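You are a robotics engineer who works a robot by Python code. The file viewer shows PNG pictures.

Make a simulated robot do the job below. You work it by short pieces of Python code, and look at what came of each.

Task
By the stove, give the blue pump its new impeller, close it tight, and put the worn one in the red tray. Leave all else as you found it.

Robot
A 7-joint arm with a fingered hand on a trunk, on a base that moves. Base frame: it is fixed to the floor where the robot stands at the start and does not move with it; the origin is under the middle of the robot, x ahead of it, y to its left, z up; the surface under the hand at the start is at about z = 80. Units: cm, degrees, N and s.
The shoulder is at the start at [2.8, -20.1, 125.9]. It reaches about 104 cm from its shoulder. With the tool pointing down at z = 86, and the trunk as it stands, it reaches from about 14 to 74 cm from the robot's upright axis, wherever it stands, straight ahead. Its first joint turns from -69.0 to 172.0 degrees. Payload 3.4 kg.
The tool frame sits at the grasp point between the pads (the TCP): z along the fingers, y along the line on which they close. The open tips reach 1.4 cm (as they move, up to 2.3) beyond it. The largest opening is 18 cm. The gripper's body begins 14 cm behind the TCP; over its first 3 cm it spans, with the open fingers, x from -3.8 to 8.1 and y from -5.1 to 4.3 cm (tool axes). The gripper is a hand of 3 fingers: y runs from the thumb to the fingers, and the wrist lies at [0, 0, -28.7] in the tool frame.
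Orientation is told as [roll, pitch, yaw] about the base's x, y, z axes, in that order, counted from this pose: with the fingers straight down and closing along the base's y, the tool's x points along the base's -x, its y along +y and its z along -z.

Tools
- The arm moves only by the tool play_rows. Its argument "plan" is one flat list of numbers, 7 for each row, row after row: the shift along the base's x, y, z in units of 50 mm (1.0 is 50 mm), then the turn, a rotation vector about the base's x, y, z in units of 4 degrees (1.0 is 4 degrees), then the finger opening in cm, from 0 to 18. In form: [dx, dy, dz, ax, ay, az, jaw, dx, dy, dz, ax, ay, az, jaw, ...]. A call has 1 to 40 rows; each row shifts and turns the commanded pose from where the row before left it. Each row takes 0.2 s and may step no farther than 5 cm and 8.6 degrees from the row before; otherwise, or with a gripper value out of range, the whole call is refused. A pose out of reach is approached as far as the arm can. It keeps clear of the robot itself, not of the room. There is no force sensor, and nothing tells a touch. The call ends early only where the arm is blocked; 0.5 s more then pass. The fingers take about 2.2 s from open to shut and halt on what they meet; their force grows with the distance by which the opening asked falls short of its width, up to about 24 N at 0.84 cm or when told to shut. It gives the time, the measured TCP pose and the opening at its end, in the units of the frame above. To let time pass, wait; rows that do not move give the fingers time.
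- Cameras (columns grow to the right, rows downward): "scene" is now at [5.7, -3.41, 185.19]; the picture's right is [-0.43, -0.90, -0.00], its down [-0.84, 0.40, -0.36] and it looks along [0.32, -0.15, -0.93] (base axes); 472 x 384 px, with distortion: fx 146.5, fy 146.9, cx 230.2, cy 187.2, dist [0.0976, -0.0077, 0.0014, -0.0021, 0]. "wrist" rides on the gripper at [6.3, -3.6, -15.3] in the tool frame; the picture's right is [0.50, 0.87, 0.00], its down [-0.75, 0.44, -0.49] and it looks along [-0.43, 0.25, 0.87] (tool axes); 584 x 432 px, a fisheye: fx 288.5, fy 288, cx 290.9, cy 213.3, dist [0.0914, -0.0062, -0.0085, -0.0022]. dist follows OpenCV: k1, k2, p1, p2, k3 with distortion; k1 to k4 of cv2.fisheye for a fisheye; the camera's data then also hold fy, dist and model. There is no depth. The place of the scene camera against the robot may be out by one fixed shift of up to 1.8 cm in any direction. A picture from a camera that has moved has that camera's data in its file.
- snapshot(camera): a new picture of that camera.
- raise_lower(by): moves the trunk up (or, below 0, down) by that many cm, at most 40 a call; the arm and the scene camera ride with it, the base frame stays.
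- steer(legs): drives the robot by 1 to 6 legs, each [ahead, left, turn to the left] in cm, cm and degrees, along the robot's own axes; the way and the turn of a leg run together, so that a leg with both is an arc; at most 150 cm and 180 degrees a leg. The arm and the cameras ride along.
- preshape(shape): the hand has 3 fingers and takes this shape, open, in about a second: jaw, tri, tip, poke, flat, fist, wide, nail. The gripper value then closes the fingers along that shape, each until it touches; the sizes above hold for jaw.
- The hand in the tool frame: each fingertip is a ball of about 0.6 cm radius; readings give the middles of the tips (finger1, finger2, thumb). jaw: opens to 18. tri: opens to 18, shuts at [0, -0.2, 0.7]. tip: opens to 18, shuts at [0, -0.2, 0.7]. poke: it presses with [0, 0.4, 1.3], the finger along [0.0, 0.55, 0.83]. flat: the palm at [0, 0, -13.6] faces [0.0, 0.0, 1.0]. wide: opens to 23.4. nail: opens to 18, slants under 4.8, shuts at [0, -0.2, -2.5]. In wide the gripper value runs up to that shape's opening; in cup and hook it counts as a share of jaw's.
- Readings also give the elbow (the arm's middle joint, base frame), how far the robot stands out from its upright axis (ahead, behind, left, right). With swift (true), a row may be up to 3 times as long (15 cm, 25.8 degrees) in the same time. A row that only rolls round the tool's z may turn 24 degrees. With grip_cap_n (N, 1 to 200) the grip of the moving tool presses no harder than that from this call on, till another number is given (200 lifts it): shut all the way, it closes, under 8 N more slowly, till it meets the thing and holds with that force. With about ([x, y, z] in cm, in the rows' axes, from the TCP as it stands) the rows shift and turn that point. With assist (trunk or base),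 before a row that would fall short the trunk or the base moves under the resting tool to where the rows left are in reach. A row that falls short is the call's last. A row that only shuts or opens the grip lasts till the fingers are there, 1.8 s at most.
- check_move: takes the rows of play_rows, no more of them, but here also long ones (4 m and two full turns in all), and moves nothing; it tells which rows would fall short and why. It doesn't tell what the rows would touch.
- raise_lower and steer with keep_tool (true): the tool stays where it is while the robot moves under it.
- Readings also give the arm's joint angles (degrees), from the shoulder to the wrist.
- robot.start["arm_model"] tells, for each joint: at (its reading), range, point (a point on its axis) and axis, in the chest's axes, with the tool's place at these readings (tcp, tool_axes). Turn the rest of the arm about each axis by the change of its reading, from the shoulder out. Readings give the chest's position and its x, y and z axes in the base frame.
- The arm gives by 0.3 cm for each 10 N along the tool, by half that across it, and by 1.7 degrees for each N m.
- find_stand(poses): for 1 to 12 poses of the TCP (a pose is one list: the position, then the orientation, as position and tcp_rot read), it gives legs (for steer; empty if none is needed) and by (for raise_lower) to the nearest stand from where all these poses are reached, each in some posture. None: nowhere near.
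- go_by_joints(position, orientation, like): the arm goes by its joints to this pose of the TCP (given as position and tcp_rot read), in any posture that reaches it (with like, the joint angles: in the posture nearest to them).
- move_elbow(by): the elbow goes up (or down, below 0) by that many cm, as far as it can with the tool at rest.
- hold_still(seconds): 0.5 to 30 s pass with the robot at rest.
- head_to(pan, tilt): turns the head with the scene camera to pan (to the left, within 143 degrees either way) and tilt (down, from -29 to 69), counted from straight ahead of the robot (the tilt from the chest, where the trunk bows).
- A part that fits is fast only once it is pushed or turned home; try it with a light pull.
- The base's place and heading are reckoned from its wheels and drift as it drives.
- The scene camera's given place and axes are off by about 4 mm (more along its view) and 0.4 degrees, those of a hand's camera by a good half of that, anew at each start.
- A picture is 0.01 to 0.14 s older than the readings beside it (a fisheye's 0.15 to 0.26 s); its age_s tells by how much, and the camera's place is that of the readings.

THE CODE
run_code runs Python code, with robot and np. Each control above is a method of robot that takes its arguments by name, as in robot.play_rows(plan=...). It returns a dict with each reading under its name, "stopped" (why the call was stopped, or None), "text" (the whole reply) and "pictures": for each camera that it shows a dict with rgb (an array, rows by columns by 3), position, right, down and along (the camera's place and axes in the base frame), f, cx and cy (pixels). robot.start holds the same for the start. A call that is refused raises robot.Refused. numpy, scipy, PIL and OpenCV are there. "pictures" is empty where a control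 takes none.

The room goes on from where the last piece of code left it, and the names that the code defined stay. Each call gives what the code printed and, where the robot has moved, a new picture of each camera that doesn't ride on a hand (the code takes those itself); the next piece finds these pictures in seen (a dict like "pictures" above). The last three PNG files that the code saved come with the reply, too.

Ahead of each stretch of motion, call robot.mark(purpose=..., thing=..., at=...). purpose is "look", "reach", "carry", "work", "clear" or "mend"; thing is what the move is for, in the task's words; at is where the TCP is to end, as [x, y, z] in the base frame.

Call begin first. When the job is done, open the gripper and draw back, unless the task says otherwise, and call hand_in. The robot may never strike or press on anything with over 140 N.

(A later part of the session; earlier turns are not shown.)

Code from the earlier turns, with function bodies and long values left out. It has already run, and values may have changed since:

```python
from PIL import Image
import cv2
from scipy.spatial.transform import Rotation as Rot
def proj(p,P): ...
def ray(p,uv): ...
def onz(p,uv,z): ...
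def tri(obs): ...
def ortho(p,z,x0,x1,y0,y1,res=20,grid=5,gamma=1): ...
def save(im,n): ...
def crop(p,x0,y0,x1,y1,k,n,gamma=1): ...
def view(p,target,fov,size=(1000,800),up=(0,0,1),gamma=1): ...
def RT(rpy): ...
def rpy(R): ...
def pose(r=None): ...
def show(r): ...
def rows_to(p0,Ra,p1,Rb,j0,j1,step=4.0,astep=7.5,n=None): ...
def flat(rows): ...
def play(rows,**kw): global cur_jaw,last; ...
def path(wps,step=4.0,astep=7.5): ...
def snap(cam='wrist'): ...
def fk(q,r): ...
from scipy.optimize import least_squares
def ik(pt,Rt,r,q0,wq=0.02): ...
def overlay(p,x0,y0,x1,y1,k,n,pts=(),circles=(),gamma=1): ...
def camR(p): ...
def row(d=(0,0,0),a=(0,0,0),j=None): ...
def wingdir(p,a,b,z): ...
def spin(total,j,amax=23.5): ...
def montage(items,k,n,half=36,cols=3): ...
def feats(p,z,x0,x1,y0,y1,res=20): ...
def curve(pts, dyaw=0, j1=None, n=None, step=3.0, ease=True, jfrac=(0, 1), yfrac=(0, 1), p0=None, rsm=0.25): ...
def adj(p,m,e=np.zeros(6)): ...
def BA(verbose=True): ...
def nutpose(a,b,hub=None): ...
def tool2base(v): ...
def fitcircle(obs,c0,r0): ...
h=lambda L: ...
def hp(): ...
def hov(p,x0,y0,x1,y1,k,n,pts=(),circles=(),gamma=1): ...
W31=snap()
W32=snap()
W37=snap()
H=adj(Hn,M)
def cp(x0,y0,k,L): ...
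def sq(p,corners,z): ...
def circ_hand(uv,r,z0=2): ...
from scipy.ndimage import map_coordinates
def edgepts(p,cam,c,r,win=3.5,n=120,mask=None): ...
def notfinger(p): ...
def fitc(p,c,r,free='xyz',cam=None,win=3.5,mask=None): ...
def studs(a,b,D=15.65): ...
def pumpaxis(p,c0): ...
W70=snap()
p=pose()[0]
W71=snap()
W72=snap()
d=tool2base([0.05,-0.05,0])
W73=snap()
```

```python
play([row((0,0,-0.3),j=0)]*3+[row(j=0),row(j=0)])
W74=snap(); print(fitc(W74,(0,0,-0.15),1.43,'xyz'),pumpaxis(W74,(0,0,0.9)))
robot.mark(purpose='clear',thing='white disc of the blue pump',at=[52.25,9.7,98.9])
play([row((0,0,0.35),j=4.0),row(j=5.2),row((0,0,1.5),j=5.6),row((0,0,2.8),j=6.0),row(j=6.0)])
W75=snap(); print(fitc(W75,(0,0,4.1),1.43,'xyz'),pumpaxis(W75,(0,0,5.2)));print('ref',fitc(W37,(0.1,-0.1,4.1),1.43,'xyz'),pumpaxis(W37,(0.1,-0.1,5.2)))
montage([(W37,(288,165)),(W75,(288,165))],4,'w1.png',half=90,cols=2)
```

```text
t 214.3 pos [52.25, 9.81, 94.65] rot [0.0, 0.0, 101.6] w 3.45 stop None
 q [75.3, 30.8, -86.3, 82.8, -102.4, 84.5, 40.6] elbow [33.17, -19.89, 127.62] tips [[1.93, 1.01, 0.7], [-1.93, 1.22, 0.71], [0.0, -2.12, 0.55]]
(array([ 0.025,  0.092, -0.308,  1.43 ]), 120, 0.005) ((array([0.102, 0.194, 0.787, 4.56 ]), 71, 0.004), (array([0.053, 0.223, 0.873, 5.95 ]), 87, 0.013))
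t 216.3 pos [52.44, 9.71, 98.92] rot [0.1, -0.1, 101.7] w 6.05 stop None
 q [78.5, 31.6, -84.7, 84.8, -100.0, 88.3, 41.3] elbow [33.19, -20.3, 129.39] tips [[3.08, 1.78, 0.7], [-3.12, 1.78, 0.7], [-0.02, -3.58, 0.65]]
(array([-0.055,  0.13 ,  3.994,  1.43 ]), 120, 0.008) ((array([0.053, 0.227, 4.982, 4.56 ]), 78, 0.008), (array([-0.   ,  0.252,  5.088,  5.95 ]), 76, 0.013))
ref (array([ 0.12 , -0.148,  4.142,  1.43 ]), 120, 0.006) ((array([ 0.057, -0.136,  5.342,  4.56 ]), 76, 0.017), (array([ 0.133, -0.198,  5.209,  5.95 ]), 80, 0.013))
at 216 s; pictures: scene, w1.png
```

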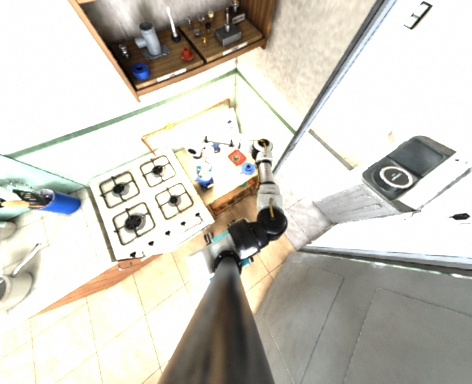

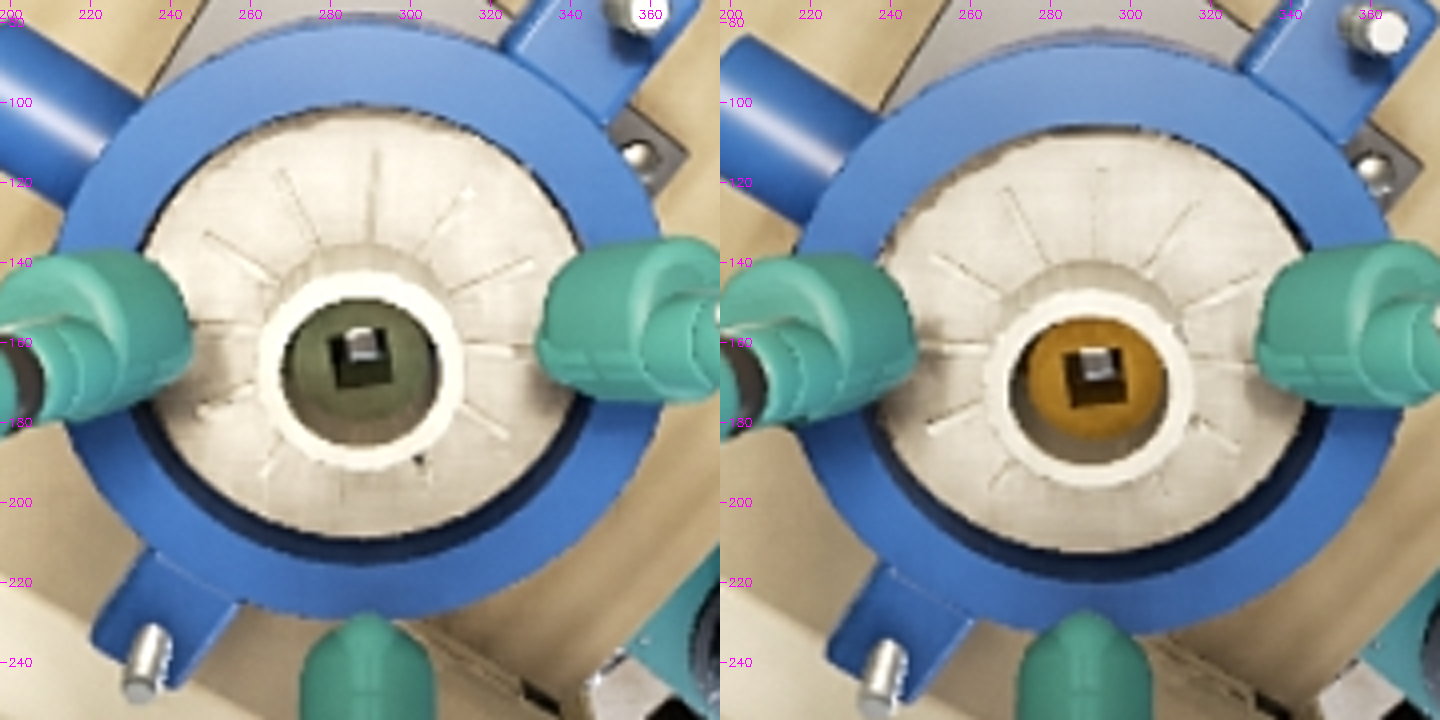

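```python
print('ref',fitc(W31,(0,0,-0.9),2.05,'xyr'),fitc(W31,(0,0,2.0),6.0,'xyr'))
robot.mark(purpose='reach',thing='cover of the blue pump',at=[47.55,-26.65,83.0])
play(curve([(51.5,0,100),(47.55,-26.65,94),(47.55,-26.65,86.2)],j1=7.2)+[row(j=7.2)])
W76=snap(); print(fitc(W76,(0,0,2.3),2.05,'xyr',win=4),fitc(W76,(0,0,5.2),6.0,'xyz',win=4)); hov(W76,180,40,400,290,4,'w1.png',circles=[((0,0,2.3),2.55)])
```

```text
ref (array([ 0.007, -0.022, -0.9  ,  2.05 ]), 119, 0.006) (array([-0.033, -0.026,  2.   ,  6.024]), 77, 0.014)
t 220.3 pos [47.33, -26.82, 86.0] rot [0.1, 0.0, 101.7] w 7.08 stop None
 q [64.7, 67.0, -87.0, 79.4, -96.6, 68.1, 1.8] elbow [16.03, -37.16, 128.66] tips [[3.54, 2.12, 0.71], [-3.62, 2.04, 0.66], [0.03, -4.23, 0.68]]
(array([ 0.005, -0.034,  2.3  ,  2.209]), 52, 0.026) (array([-0.266, -0.309,  5.214,  6.   ]), 78, 0.015)
at 220 s; pictures: scene, w1.png
```

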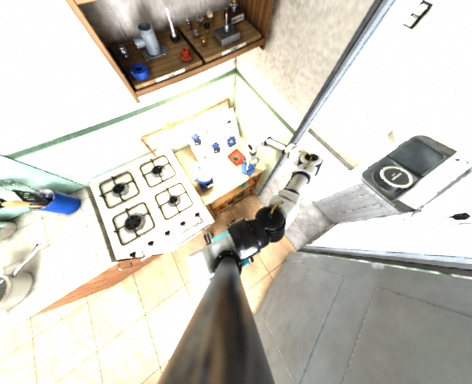

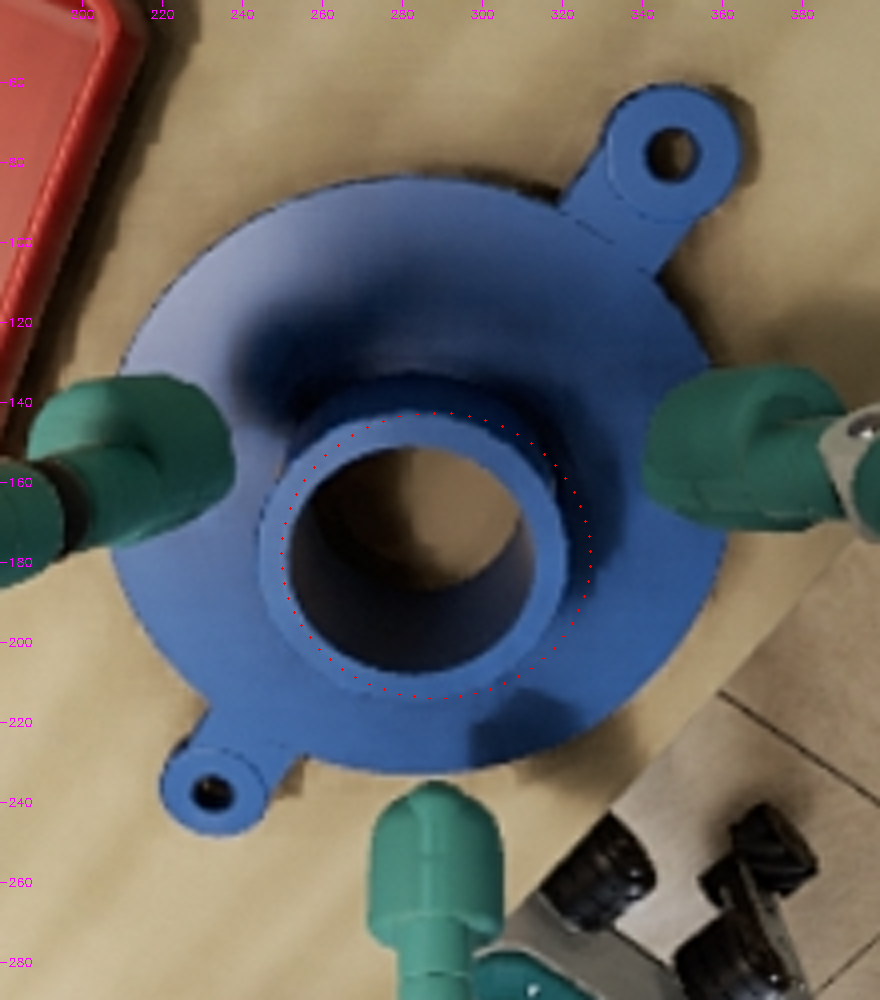

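```python
d=tool2base([-0.21,-0.29,0]);d[2]=0
play([row(d*.7+[0,0,-1.3],j=7.0),row(d*.3+[0,0,-1.3],j=6.8),row((0,0,-0.6),j=6.6),row(j=0)],grip_cap_n=14)
W77=snap(); print(fitc(W77,(0,0,-0.9),2.05,'xyz'),fitc(W77,(0,0,2.0),6.0,'xyz'))
robot.mark(purpose='carry',thing='cover of the blue pump',at=[52.17,9.7,96.3])
p=pose()[0]
play([row((0,0,0.6),j=0)]+curve([(p[0],p[1],93),(50.5,-6,101.5),(52.2,9.7,102),(52.2,9.7,99.6)],p0=p+[0,0,0.6])+[row(j=0)])
W78=snap(); print(fitc(W78,(0,0,-0.9),2.05,'xyz'),fitc(W78,(0,0,2.0),6.0,'xyz'))
montage([(W32,(288,165)),(W78,(288,165))],3,'w1.png',half=120,cols=2)
```

```text
t 222.6 pos [47.78, -26.33, 82.99] rot [0.1, 0.0, 101.7] w 4.76 stop None
 q [62.2, 64.2, -87.4, 75.8, -96.9, 65.2, 1.2] elbow [16.94, -36.16, 127.03] tips [[2.65, 1.59, 0.66], [-2.49, 1.55, 0.65], [-0.02, -2.67, 0.56]]
(array([ 0.08 ,  0.212, -0.991,  2.05 ]), 120, 0.005) (array([0.058, 0.234, 1.892, 6.   ]), 79, 0.015)
t 227.0 pos [52.02, 9.7, 99.63] rot [0.1, 0.0, 101.7] w 4.76 stop None
 q [78.9, 32.0, -84.5, 85.7, -99.7, 88.9, 41.7] elbow [33.51, -20.29, 130.08] tips [[2.65, 1.59, 0.66], [-2.49, 1.55, 0.65], [-0.02, -2.67, 0.56]]
(array([ 0.105,  0.257, -0.942,  2.05 ]), 120, 0.01) (array([0.117, 0.168, 1.845, 6.   ]), 59, 0.022)
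at 227 s; pictures: scene, w1.png
```

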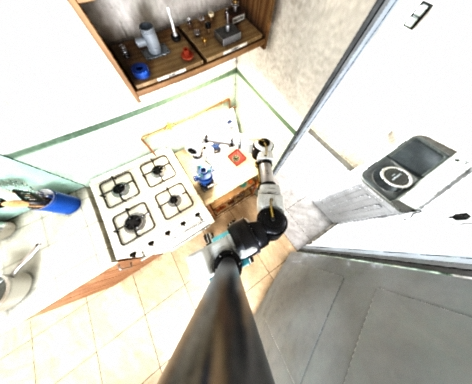

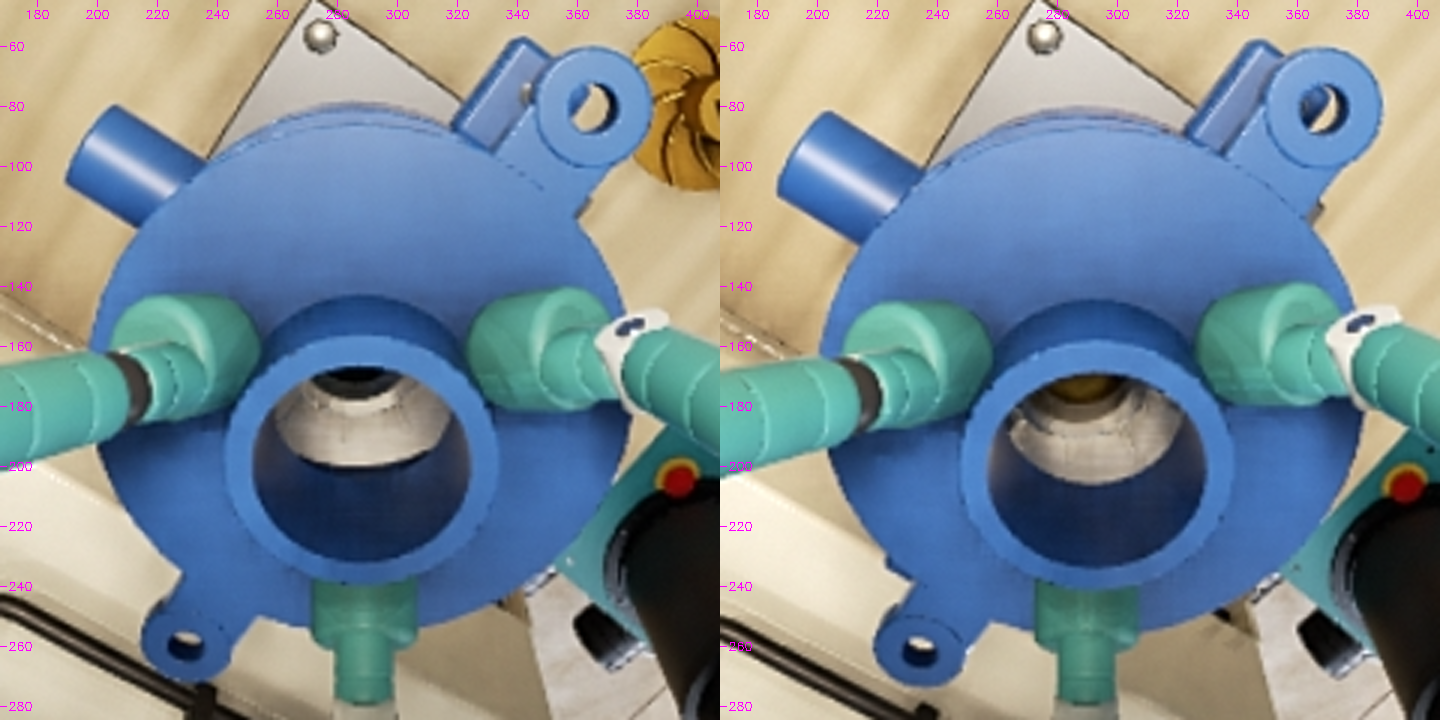

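```python
def hortho(p,z,x0,x1,y0,y1,res=30):
    q=dict(H);q['rgb']=p['rgb'];return ortho(q,z,x0,x1,y0,y1,res=res,grid=0)
def ear(p,uv,z=1.55,r=1.15):
    c=onz(H,[uv],z)[0]; return fitc(p,c,r,'xyr',win=2.5)
for n,p,a,b in (('W31',W31,(365.5,80),(229,259)),('W32',W32,(365.3,80.3),(229.5,259)),('W77',W77,(369,80),(234,261)),('W78',W78,(369,80.3),(234,261))):
    print(n,'R pad',ear(p,a),'L pad',ear(p,b)); print('    R hole',ear(p,a,r=.46),'L hole',ear(p,b,r=.46))
crop(W75,325,50,385,110,8,'/tmp/a.bmp');crop(W75,205,220,265,280,8,'/tmp/b.bmp');crop(W78,325,50,385,110,8,'/tmp/c.bmp');crop(W78,205,220,265,280,8,'/tmp/d.bmp')
I=lambda n:np.array(Image.open('/tmp/%s.bmp'%n));save(np.vstack([np.hstack([I('a'),I('b')]),np.hstack([I('c'),I('d')])]),'w1.png')
```

```text
W31 R pad (array([7.832, 0.566, 1.55 , 1.128]), 111, 0.016) L pad (array([-7.47 , -0.785,  1.55 ,  1.173]), 83, 0.014)
    R hole (array([7.736, 0.488, 1.55 , 0.452]), 76, 0.023) L hole (array([-7.479, -0.764,  1.55 ,  0.366]), 78, 0.023)
W32 R pad (array([7.819, 0.53 , 1.55 , 1.139]), 118, 0.016) L pad (array([-7.556, -0.771,  1.55 ,  1.157]), 85, 0.028)
    R hole (array([7.804, 0.489, 1.55 , 0.488]), 108, 0.008) L hole (array([-7.502, -0.779,  1.55 ,  0.464]), 112, 0.01)
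W77 R pad (array([7.893, 0.707, 1.55 , 1.141]), 101, 0.024) L pad (array([-7.459, -0.438,  1.55 ,  1.178]), 108, 0.009)
    R hole (array([7.867, 0.719, 1.55 , 0.474]), 120, 0.004) L hole (array([-7.521, -0.424,  1.55 ,  0.455]), 120, 0.011)
W78 R pad (array([7.887, 0.686, 1.55 , 1.162]), 104, 0.011) L pad (array([-7.472, -0.431,  1.55 ,  1.178]), 104, 0.01)
    R hole (array([7.901, 0.679, 1.55 , 0.479]), 114, 0.005) L hole (array([-7.51 , -0.4  ,  1.55 ,  0.464]), 104, 0.008)
at 227 s; pictures: w1.png
```

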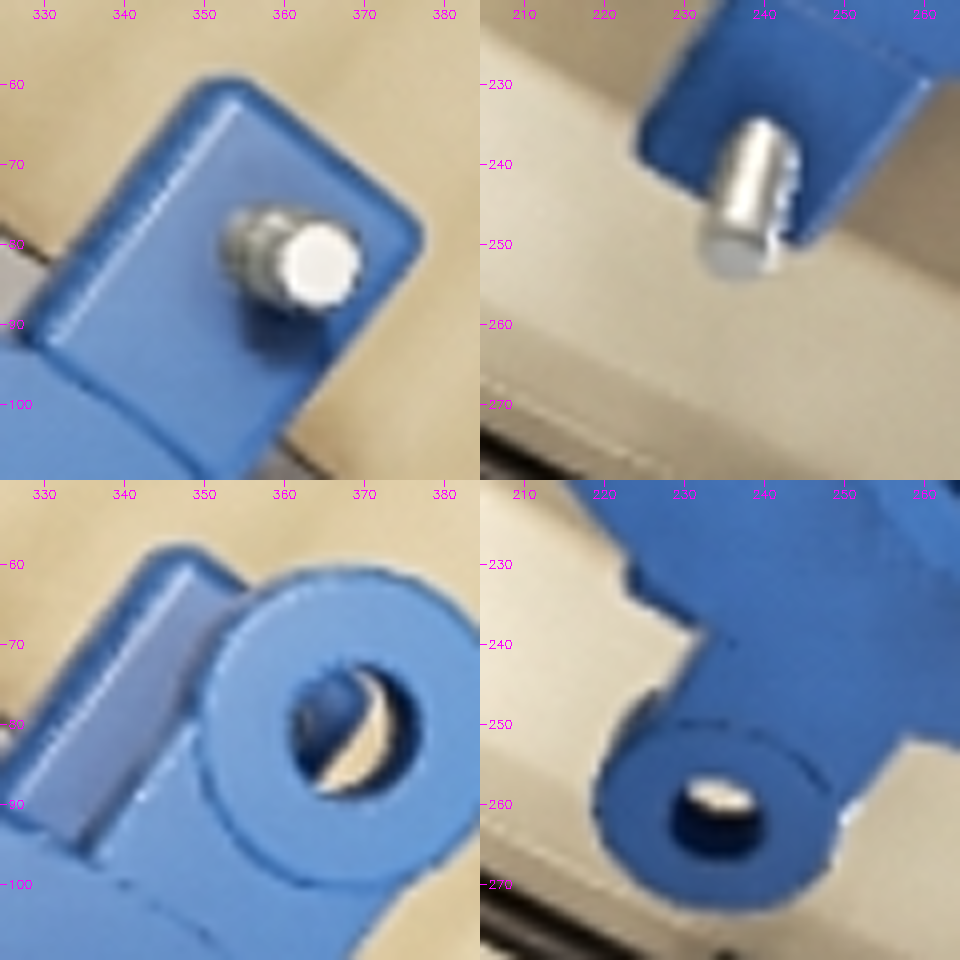

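```python
print('studs W75',studs((364.5,82.7),(236.5,251.3)),'rim',(0.03,0.24,5.03))
zs=studs((364.5,82.7),(236.5,251.3))[0][2]; SR,SL=onz(H,[(364.5,82.7),(236.5,251.3)],zs);print(SR,SL)
# direct alignment of reference patches (known depth) to the current picture
from scipy.ndimage import gaussian_filter
from scipy.optimize import minimize
def gray3(p): return [gaussian_filter(p['rgb'][...,k].astype(float),0.7) for k in range(3)]
def patch(poly,z):
    m=np.zeros((432,584),np.uint8);cv2.fillPoly(m,[np.array(poly,np.int32)],1);v,u=np.nonzero(m);return np.c_[u,v],onz(H,np.c_[u,v],z)
def align(ref,cur,patches,x0):
    A=gray3(ref);B=gray3(cur)
    vals=[np.stack([a[uv[:,1],uv[:,0]] for a in A],1) for uv,P in patches]
    def f(x):
        Rz=Rot.from_euler('z',x[3],degrees=True).as_matrix();res=[]
        for (uv,P),va in zip(patches,vals):
            q=proj(H,P@Rz.T+x[:3]);vb=np.stack([map_coordinates(b,[q[:,1],q[:,0]],order=1) for b in B],1)
            vb=vb*va.mean()/vb.mean();res.append((vb-va).ravel()/np.sqrt(len(uv)))
        return np.concatenate(res)
    s=least_squares(f,x0,diff_step=None,x_scale=[.1,.1,.3,.5],loss='soft_l1',f_scale=0.5);return s.x.round(3),round(s.cost,1)
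zr=5.03
PATS=[patch([(322,87),(346,54),(357,54),(357,63),(352,68),(333,91)],zr+0.1),
      patch([(190,108),(208,77),(236,95),(226,104),(212,128)],zr+1.2),
      patch([(220,236),(225,231),(229,240),(223,243)],zr+0.3)]
PPL=[patch([(262,58),(274,38),(292,52),(288,66),(266,68)],zr+13.3)]
for P_ in (PATS[:2],PATS,PATS+PPL):
    print(align(W75,W78,P_,[-0.15,-0.2,0.75,0]))
```

```text
studs W75 (array([0.01, 0.29, 3.28]), np.float64(-175.2)) rim (0.03, 0.24, 5.03)
[7.80813948 0.94030255 3.28      ] [-7.78377807 -0.36850226  3.28      ]
(array([-0.04 , -0.198,  0.871, -0.299]), np.float64(70.6))
(array([-0.056, -0.263,  0.764,  0.069]), np.float64(186.4))
(array([-0.053, -0.273,  0.742,  0.039]), np.float64(315.0))
at 227 s; pictures: none, as the robot has not moved
```

```python
d=tool2base([-0.13,-0.13,0]);d[2]=0
play([row(d+[0,0,-0.45],(0,0,-0.8),j=0),row((0,0,-0.35),j=0),row(j=0),row(j=0)])
W79=snap()
for P_ in (PATS[:2],PATS,PATS+PPL):
    print(align(W75,W79,P_,[0.08,-0.1,-0.05,-0.8]))
print(ear(W79,(369,80.3),z=1.79,r=.48),ear(W79,(234,261),z=1.79,r=.47))
montage([(W79,(355,80)),(W79,(235,250))],10,'w1.png',half=35,cols=2)
```

```text
t 227.9 pos [52.2, 9.67, 98.89] rot [0.2, -0.1, 101.3] w 4.75 stop None
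 q [78.3, 31.6, -84.6, 85.1, -100.1, 88.3, 42.1] elbow [33.54, -20.21, 129.53] tips [[2.65, 1.59, 0.66], [-2.42, 1.42, 0.73], [-0.02, -2.67, 0.56]]
(array([ 0.091, -0.161,  0.097, -0.405]), np.float64(127.5))
(array([ 0.091, -0.165,  0.082, -0.383]), np.float64(196.8))
(array([ 0.107, -0.177,  0.038, -0.434]), np.float64(317.3))
(array([7.944, 0.683, 1.79 , 0.476]), 120, 0.005) (array([-7.724, -0.275,  1.79 ,  0.46 ]), 117, 0.012)
at 228 s; pictures: scene, w1.png
```

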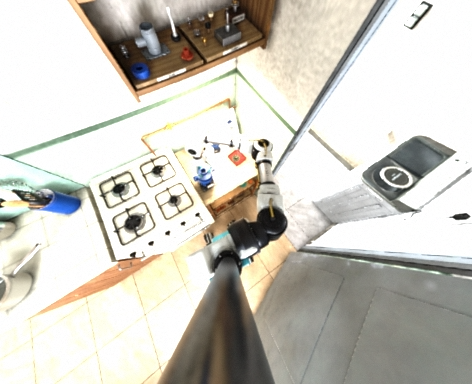

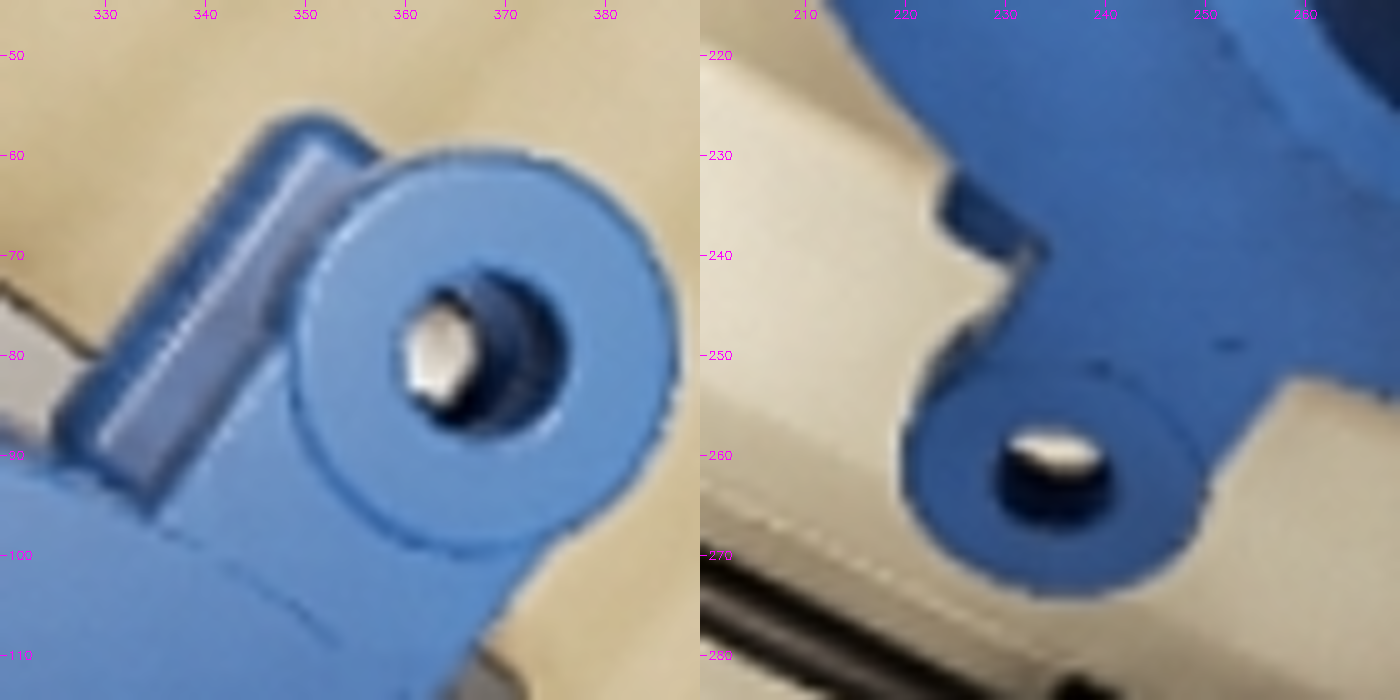

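```python
print(onz(H,[(362.5,79.8)],3.36))
d=tool2base([-0.01,-0.08,0]);d[2]=0
play([row(d+[0,0,-0.2],(0,0,-0.9),j=0),row(j=0),row(j=0)])
W80=snap()
for P_ in (PATS[:2],PATS,PATS+PPL):
    print(align(W75,W80,P_,[0.1,-0.08,-0.1,-1.2]))
print(ear(W80,(368,80),z=1.79,r=.48),ear(W80,(235,262),z=1.79,r=.47))
montage([(W80,(355,80)),(W80,(235,250))],10,'w1.png',half=35,cols=2)
```

```text
[[7.89421944 0.75053579 3.36      ]]
t 228.7 pos [52.32, 9.8, 98.6] rot [0.2, -0.1, 100.3] w 4.71 stop None
 q [78.0, 31.5, -84.7, 84.6, -100.2, 88.0, 42.7] elbow [33.5, -20.27, 129.28] tips [[2.65, 1.59, 0.66], [-2.42, 1.42, 0.73], [-0.02, -2.67, 0.56]]
(array([ 0.091,  0.017, -0.238, -1.526]), np.float64(168.9))
(array([ 0.08 , -0.019, -0.282, -1.323]), np.float64(251.2))
(array([ 0.104, -0.032, -0.342, -1.384]), np.float64(371.6))
(array([7.942, 0.687, 1.79 , 0.471]), 116, 0.005) (array([-7.721, -0.272,  1.79 ,  0.458]), 116, 0.016)
at 229 s; pictures: scene, w1.png
```

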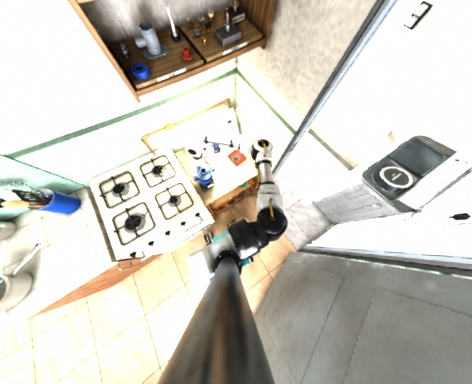

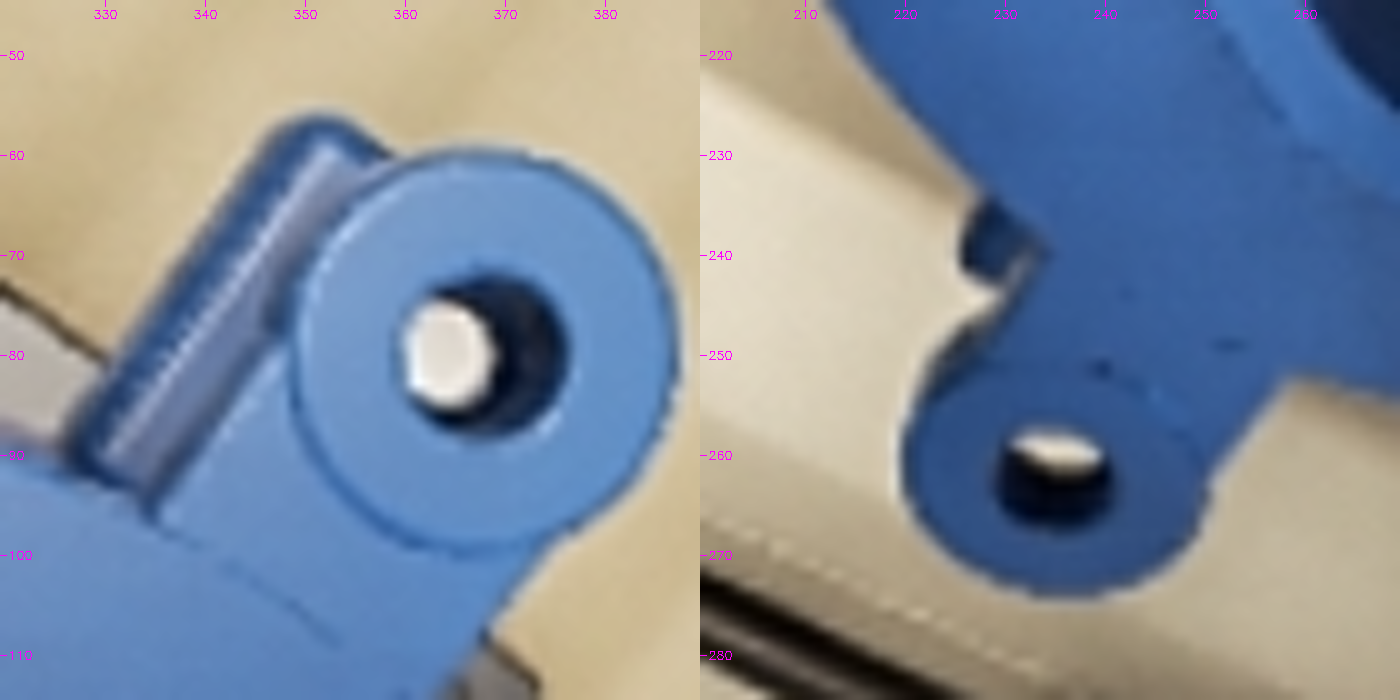

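```python
robot.mark(purpose='work',thing='cover of the blue pump',at=[52.25,9.75,96.3])
d=tool2base([0,0.03,0]);d[2]=0
play([row(d+[0,0,-0.3],j=0)]+[row((0,0,-0.3),j=0)]*3+[row(j=0),row(j=0)])
W81=snap()
print(align(W75,W81,PATS[:2]+PPL,[0.1,-0.08,-1.5,-1.3]))
print(ear(W81,(368,80),z=1.79,r=.48),ear(W81,(235,262),z=1.79,r=.47))
montage([(W81,(355,80)),(W81,(235,250))],10,'w1.png',half=35,cols=2)
```

```text
t 230.0 pos [52.21, 9.8, 97.52] rot [0.2, -0.1, 100.3] w 4.68 stop None
 q [77.2, 31.5, -85.0, 84.6, -100.8, 87.2, 42.6] elbow [33.28, -20.5, 129.09] tips [[2.65, 1.59, 0.66], [-2.42, 1.42, 0.73], [-0.02, -2.67, 0.56]]
(array([ 0.065, -0.224, -1.451, -0.965]), np.float64(302.2))
(array([7.988, 0.665, 1.79 , 0.43 ]), 115, 0.016) (array([-7.679, -0.353,  1.79 ,  0.278]), 120, 0.008)
at 230 s; pictures: scene, w1.png
```

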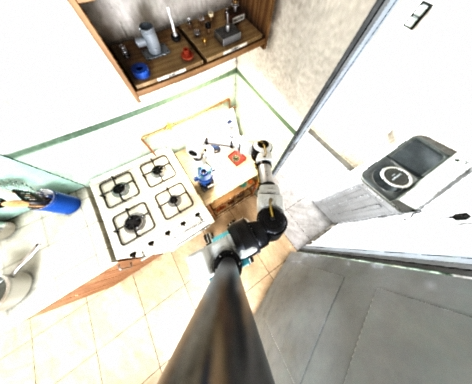

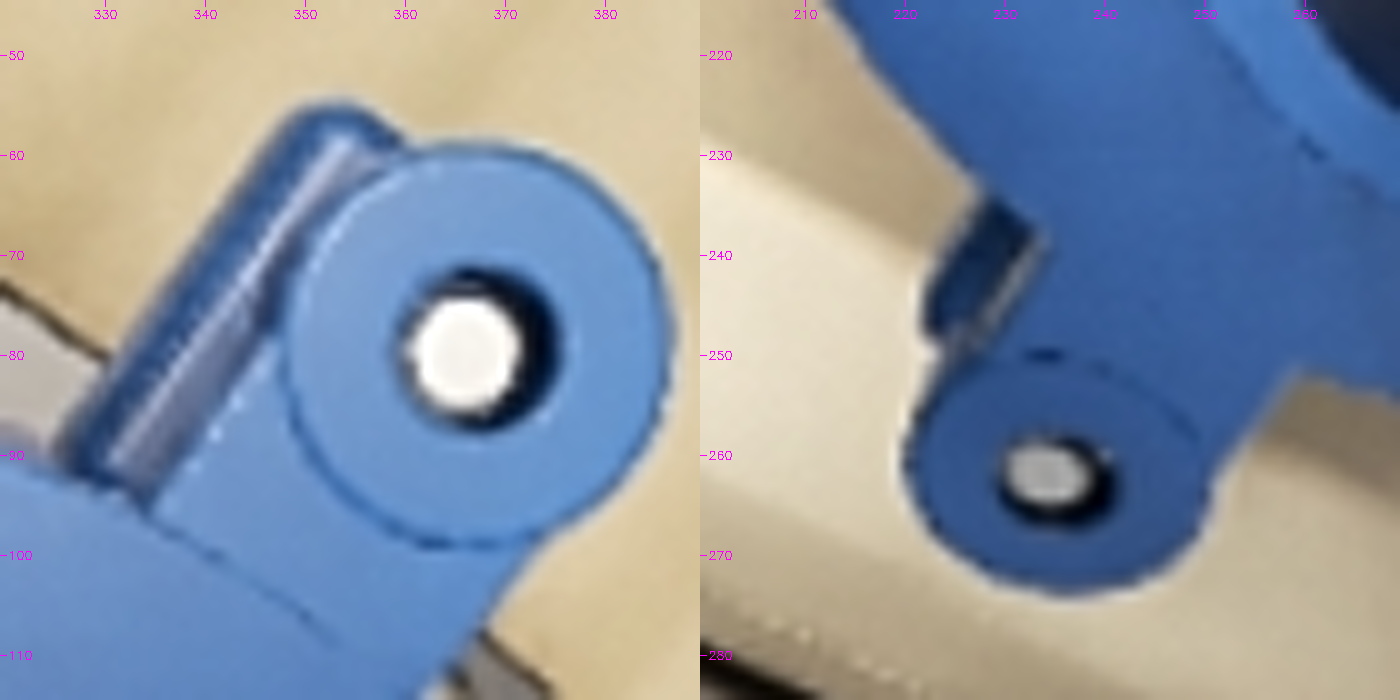

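```python
play([row((0,0,-0.35),j=0)]*4+[row(j=0),row(j=0)])
W82=snap()
montage([(W31,(355,80)),(W82,(355,80)),(W31,(235,250)),(W82,(235,250))],7,'w1.png',half=38,cols=2)
```

```text
t 231.3 pos [52.28, 9.82, 97.26] rot [-0.8, -0.7, 100.1] w 4.78 stop None
 q [76.8, 31.7, -84.9, 84.5, -101.3, 86.1, 42.6] elbow [33.19, -20.79, 128.78] tips [[2.8, 1.73, 0.69], [-2.38, 1.59, 0.69], [-0.01, -2.55, 0.65]]
at 231 s; pictures: scene, w1.png
```

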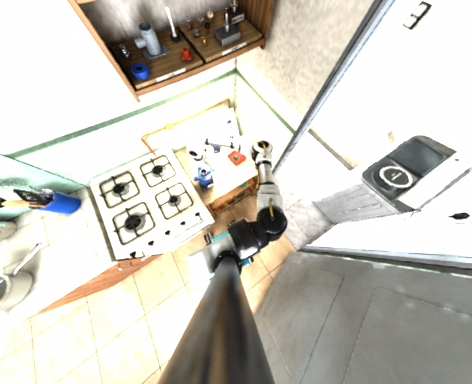

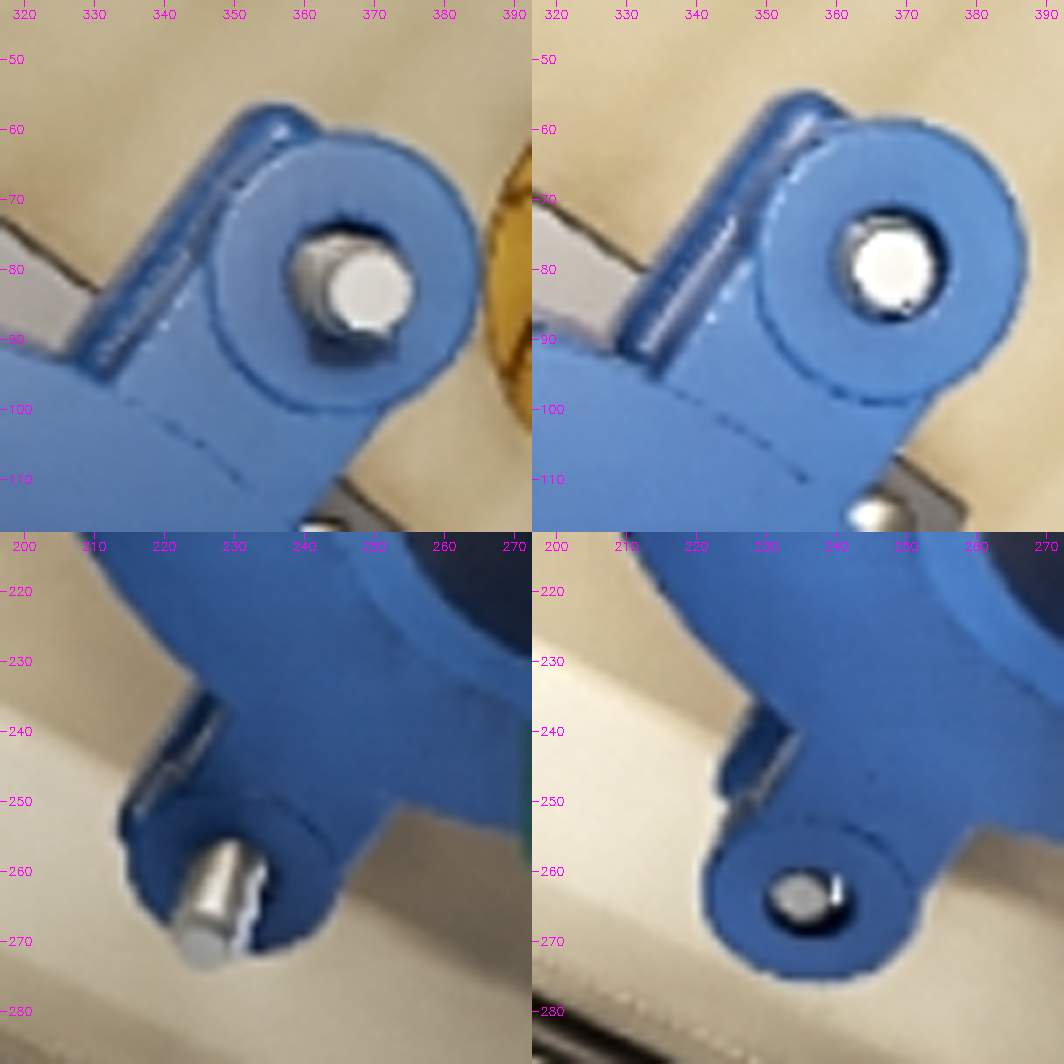

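```python
robot.mark(purpose='mend',thing='cover of the blue pump',at=[52.3,9.75,97.5])
play([row((0,0,0.7),j=0),row((0,0,0.7),j=0),row(j=0),row(j=0)])
W83=snap()
montage([(W31,(290,190)),(W81,(293,190)),(W82,(293,190)),(W83,(293,190))],5,'w1.png',half=52,cols=2)
montage([(W83,(355,80)),(W83,(235,250))],10,'w2.png',half=35,cols=2)
```

```text
t 232.3 pos [52.21, 9.68, 97.41] rot [0.2, -0.3, 100.3] w 4.67 stop None
 q [77.2, 31.6, -84.9, 84.5, -100.9, 87.2, 42.5] elbow [33.38, -20.07, 128.65] tips [[2.67, 1.55, 0.67], [-2.35, 1.45, 0.68], [0.03, -2.76, 0.62]]
at 232 s; pictures: scene, w1.png, w2.png
```

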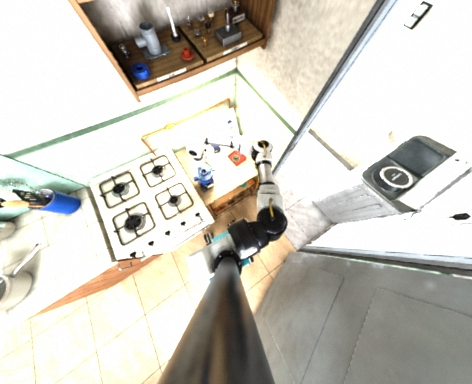

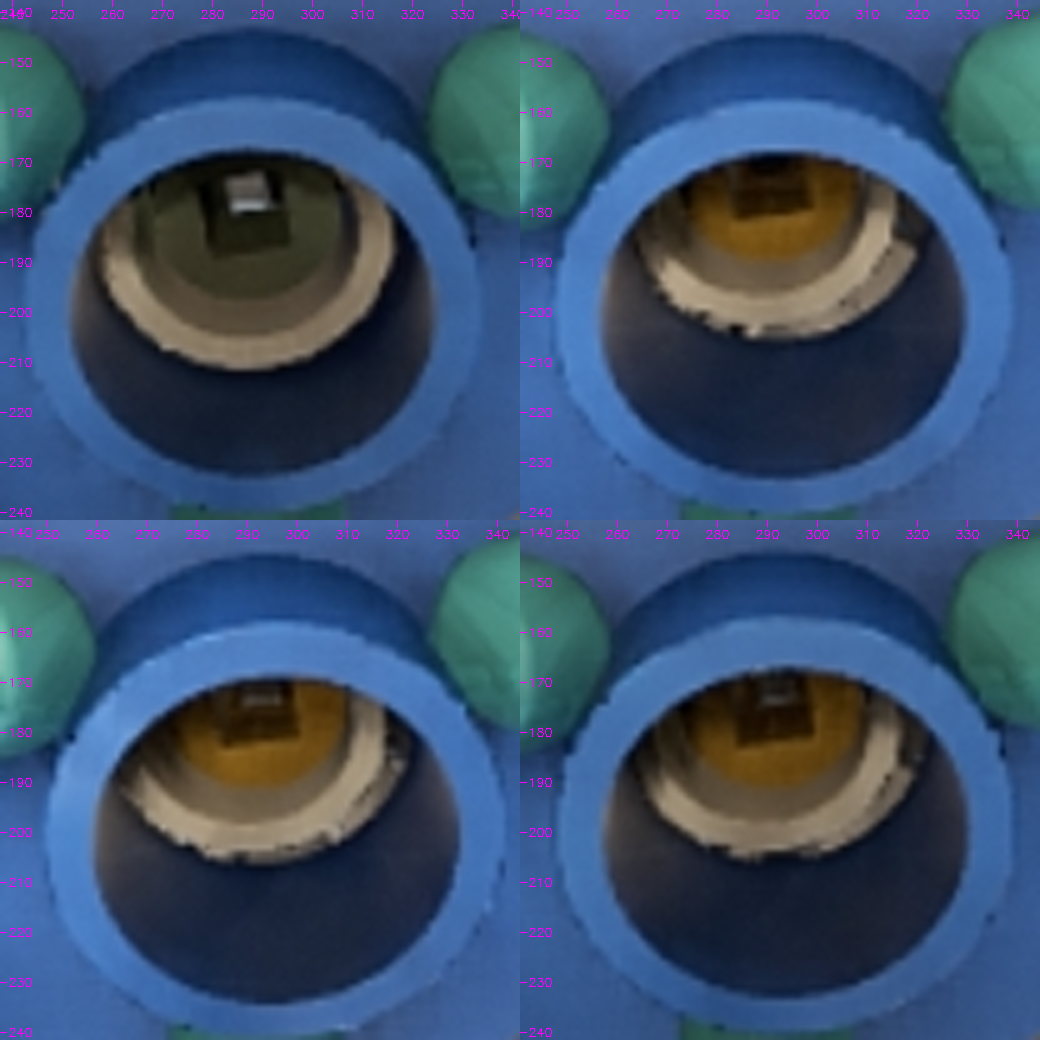

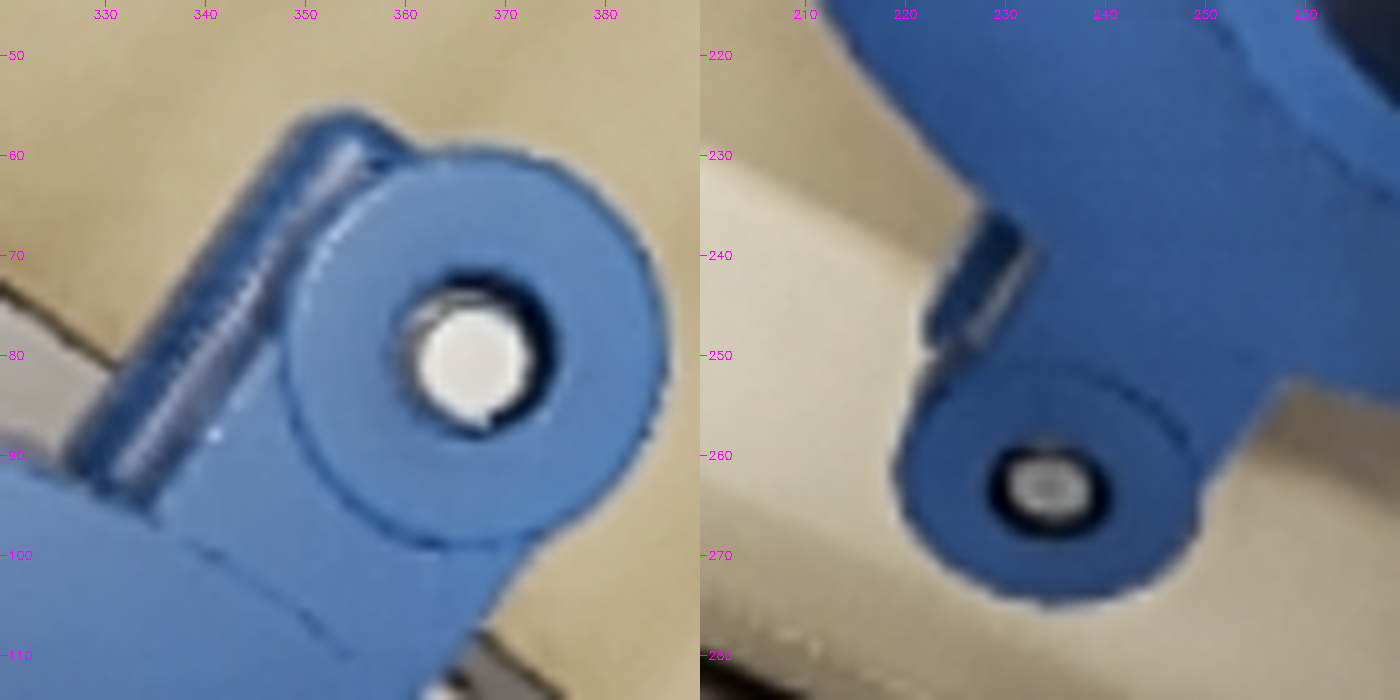

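```python
d=tool2base([-0.085,-0.15,0]);d[2]=0
play([row(d+[0,0,0.1],j=0),row(j=0),row((0,0,-0.25),j=0),row((0,0,-0.25),j=0),row((0,0,-0.25),j=0),row(j=0),row(j=0)])
W84=snap()
montage([(W84,(293,190))],8,'w1.png',half=52,cols=1)
montage([(W84,(355,80)),(W84,(235,250))],10,'w2.png',half=35,cols=2)
```

```text
t 233.8 pos [52.41, 10.03, 96.78] rot [0.2, -0.3, 100.3] w 4.67 stop None
 q [76.7, 31.1, -85.1, 83.9, -101.2, 86.8, 42.5] elbow [33.46, -19.87, 128.59] tips [[2.84, 1.58, 0.79], [-2.35, 1.45, 0.68], [0.03, -2.76, 0.62]]
at 234 s; pictures: scene, w1.png, w2.png
```

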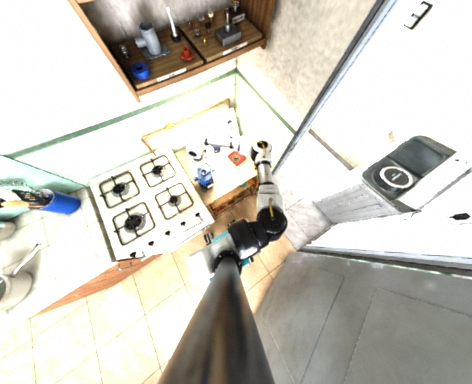

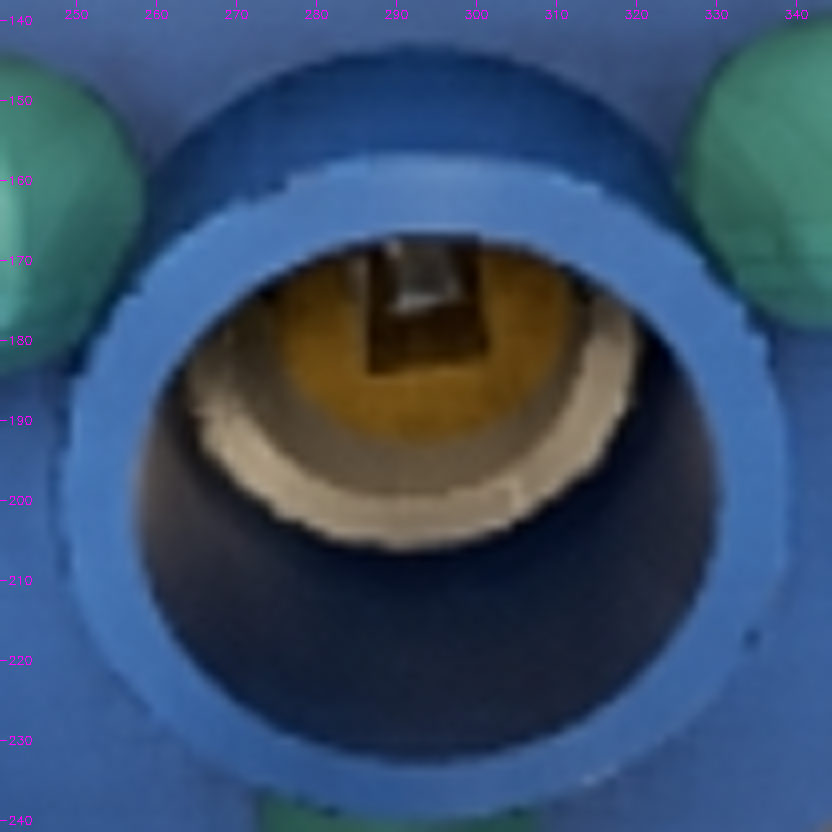

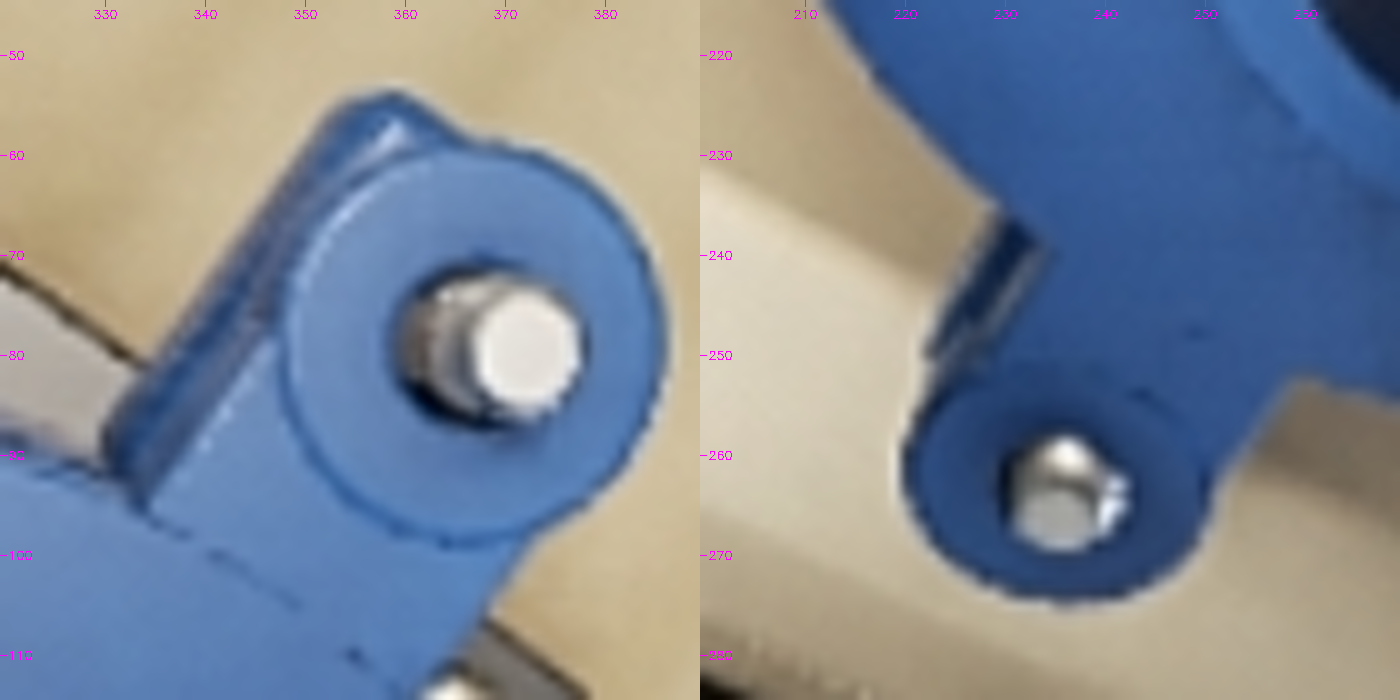

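```python
robot.mark(purpose='work',thing='cover of the blue pump',at=[52.3,9.85,96.3])
play([row((0,0,-0.3),j=0)]*3+[row(j=0),row(j=0)])
W85=snap()
montage([(W31,(355,80)),(W85,(357,80)),(W31,(235,255)),(W85,(240,257))],7,'w2.png',half=38,cols=2)
montage([(W31,(288,190)),(W85,(293,190))],6,'w1.png',half=52,cols=2)
```

```text
t 234.9 pos [52.31, 10.14, 96.33] rot [0.3, 0.0, 100.2] w 4.67 stop None
 q [76.3, 30.7, -85.4, 83.3, -101.6, 86.4, 42.4] elbow [33.45, -19.87, 128.23] tips [[2.8, 1.5, 0.69], [-2.35, 1.45, 0.68], [0.03, -2.76, 0.62]]
at 235 s; pictures: scene, w2.png, w1.png
```

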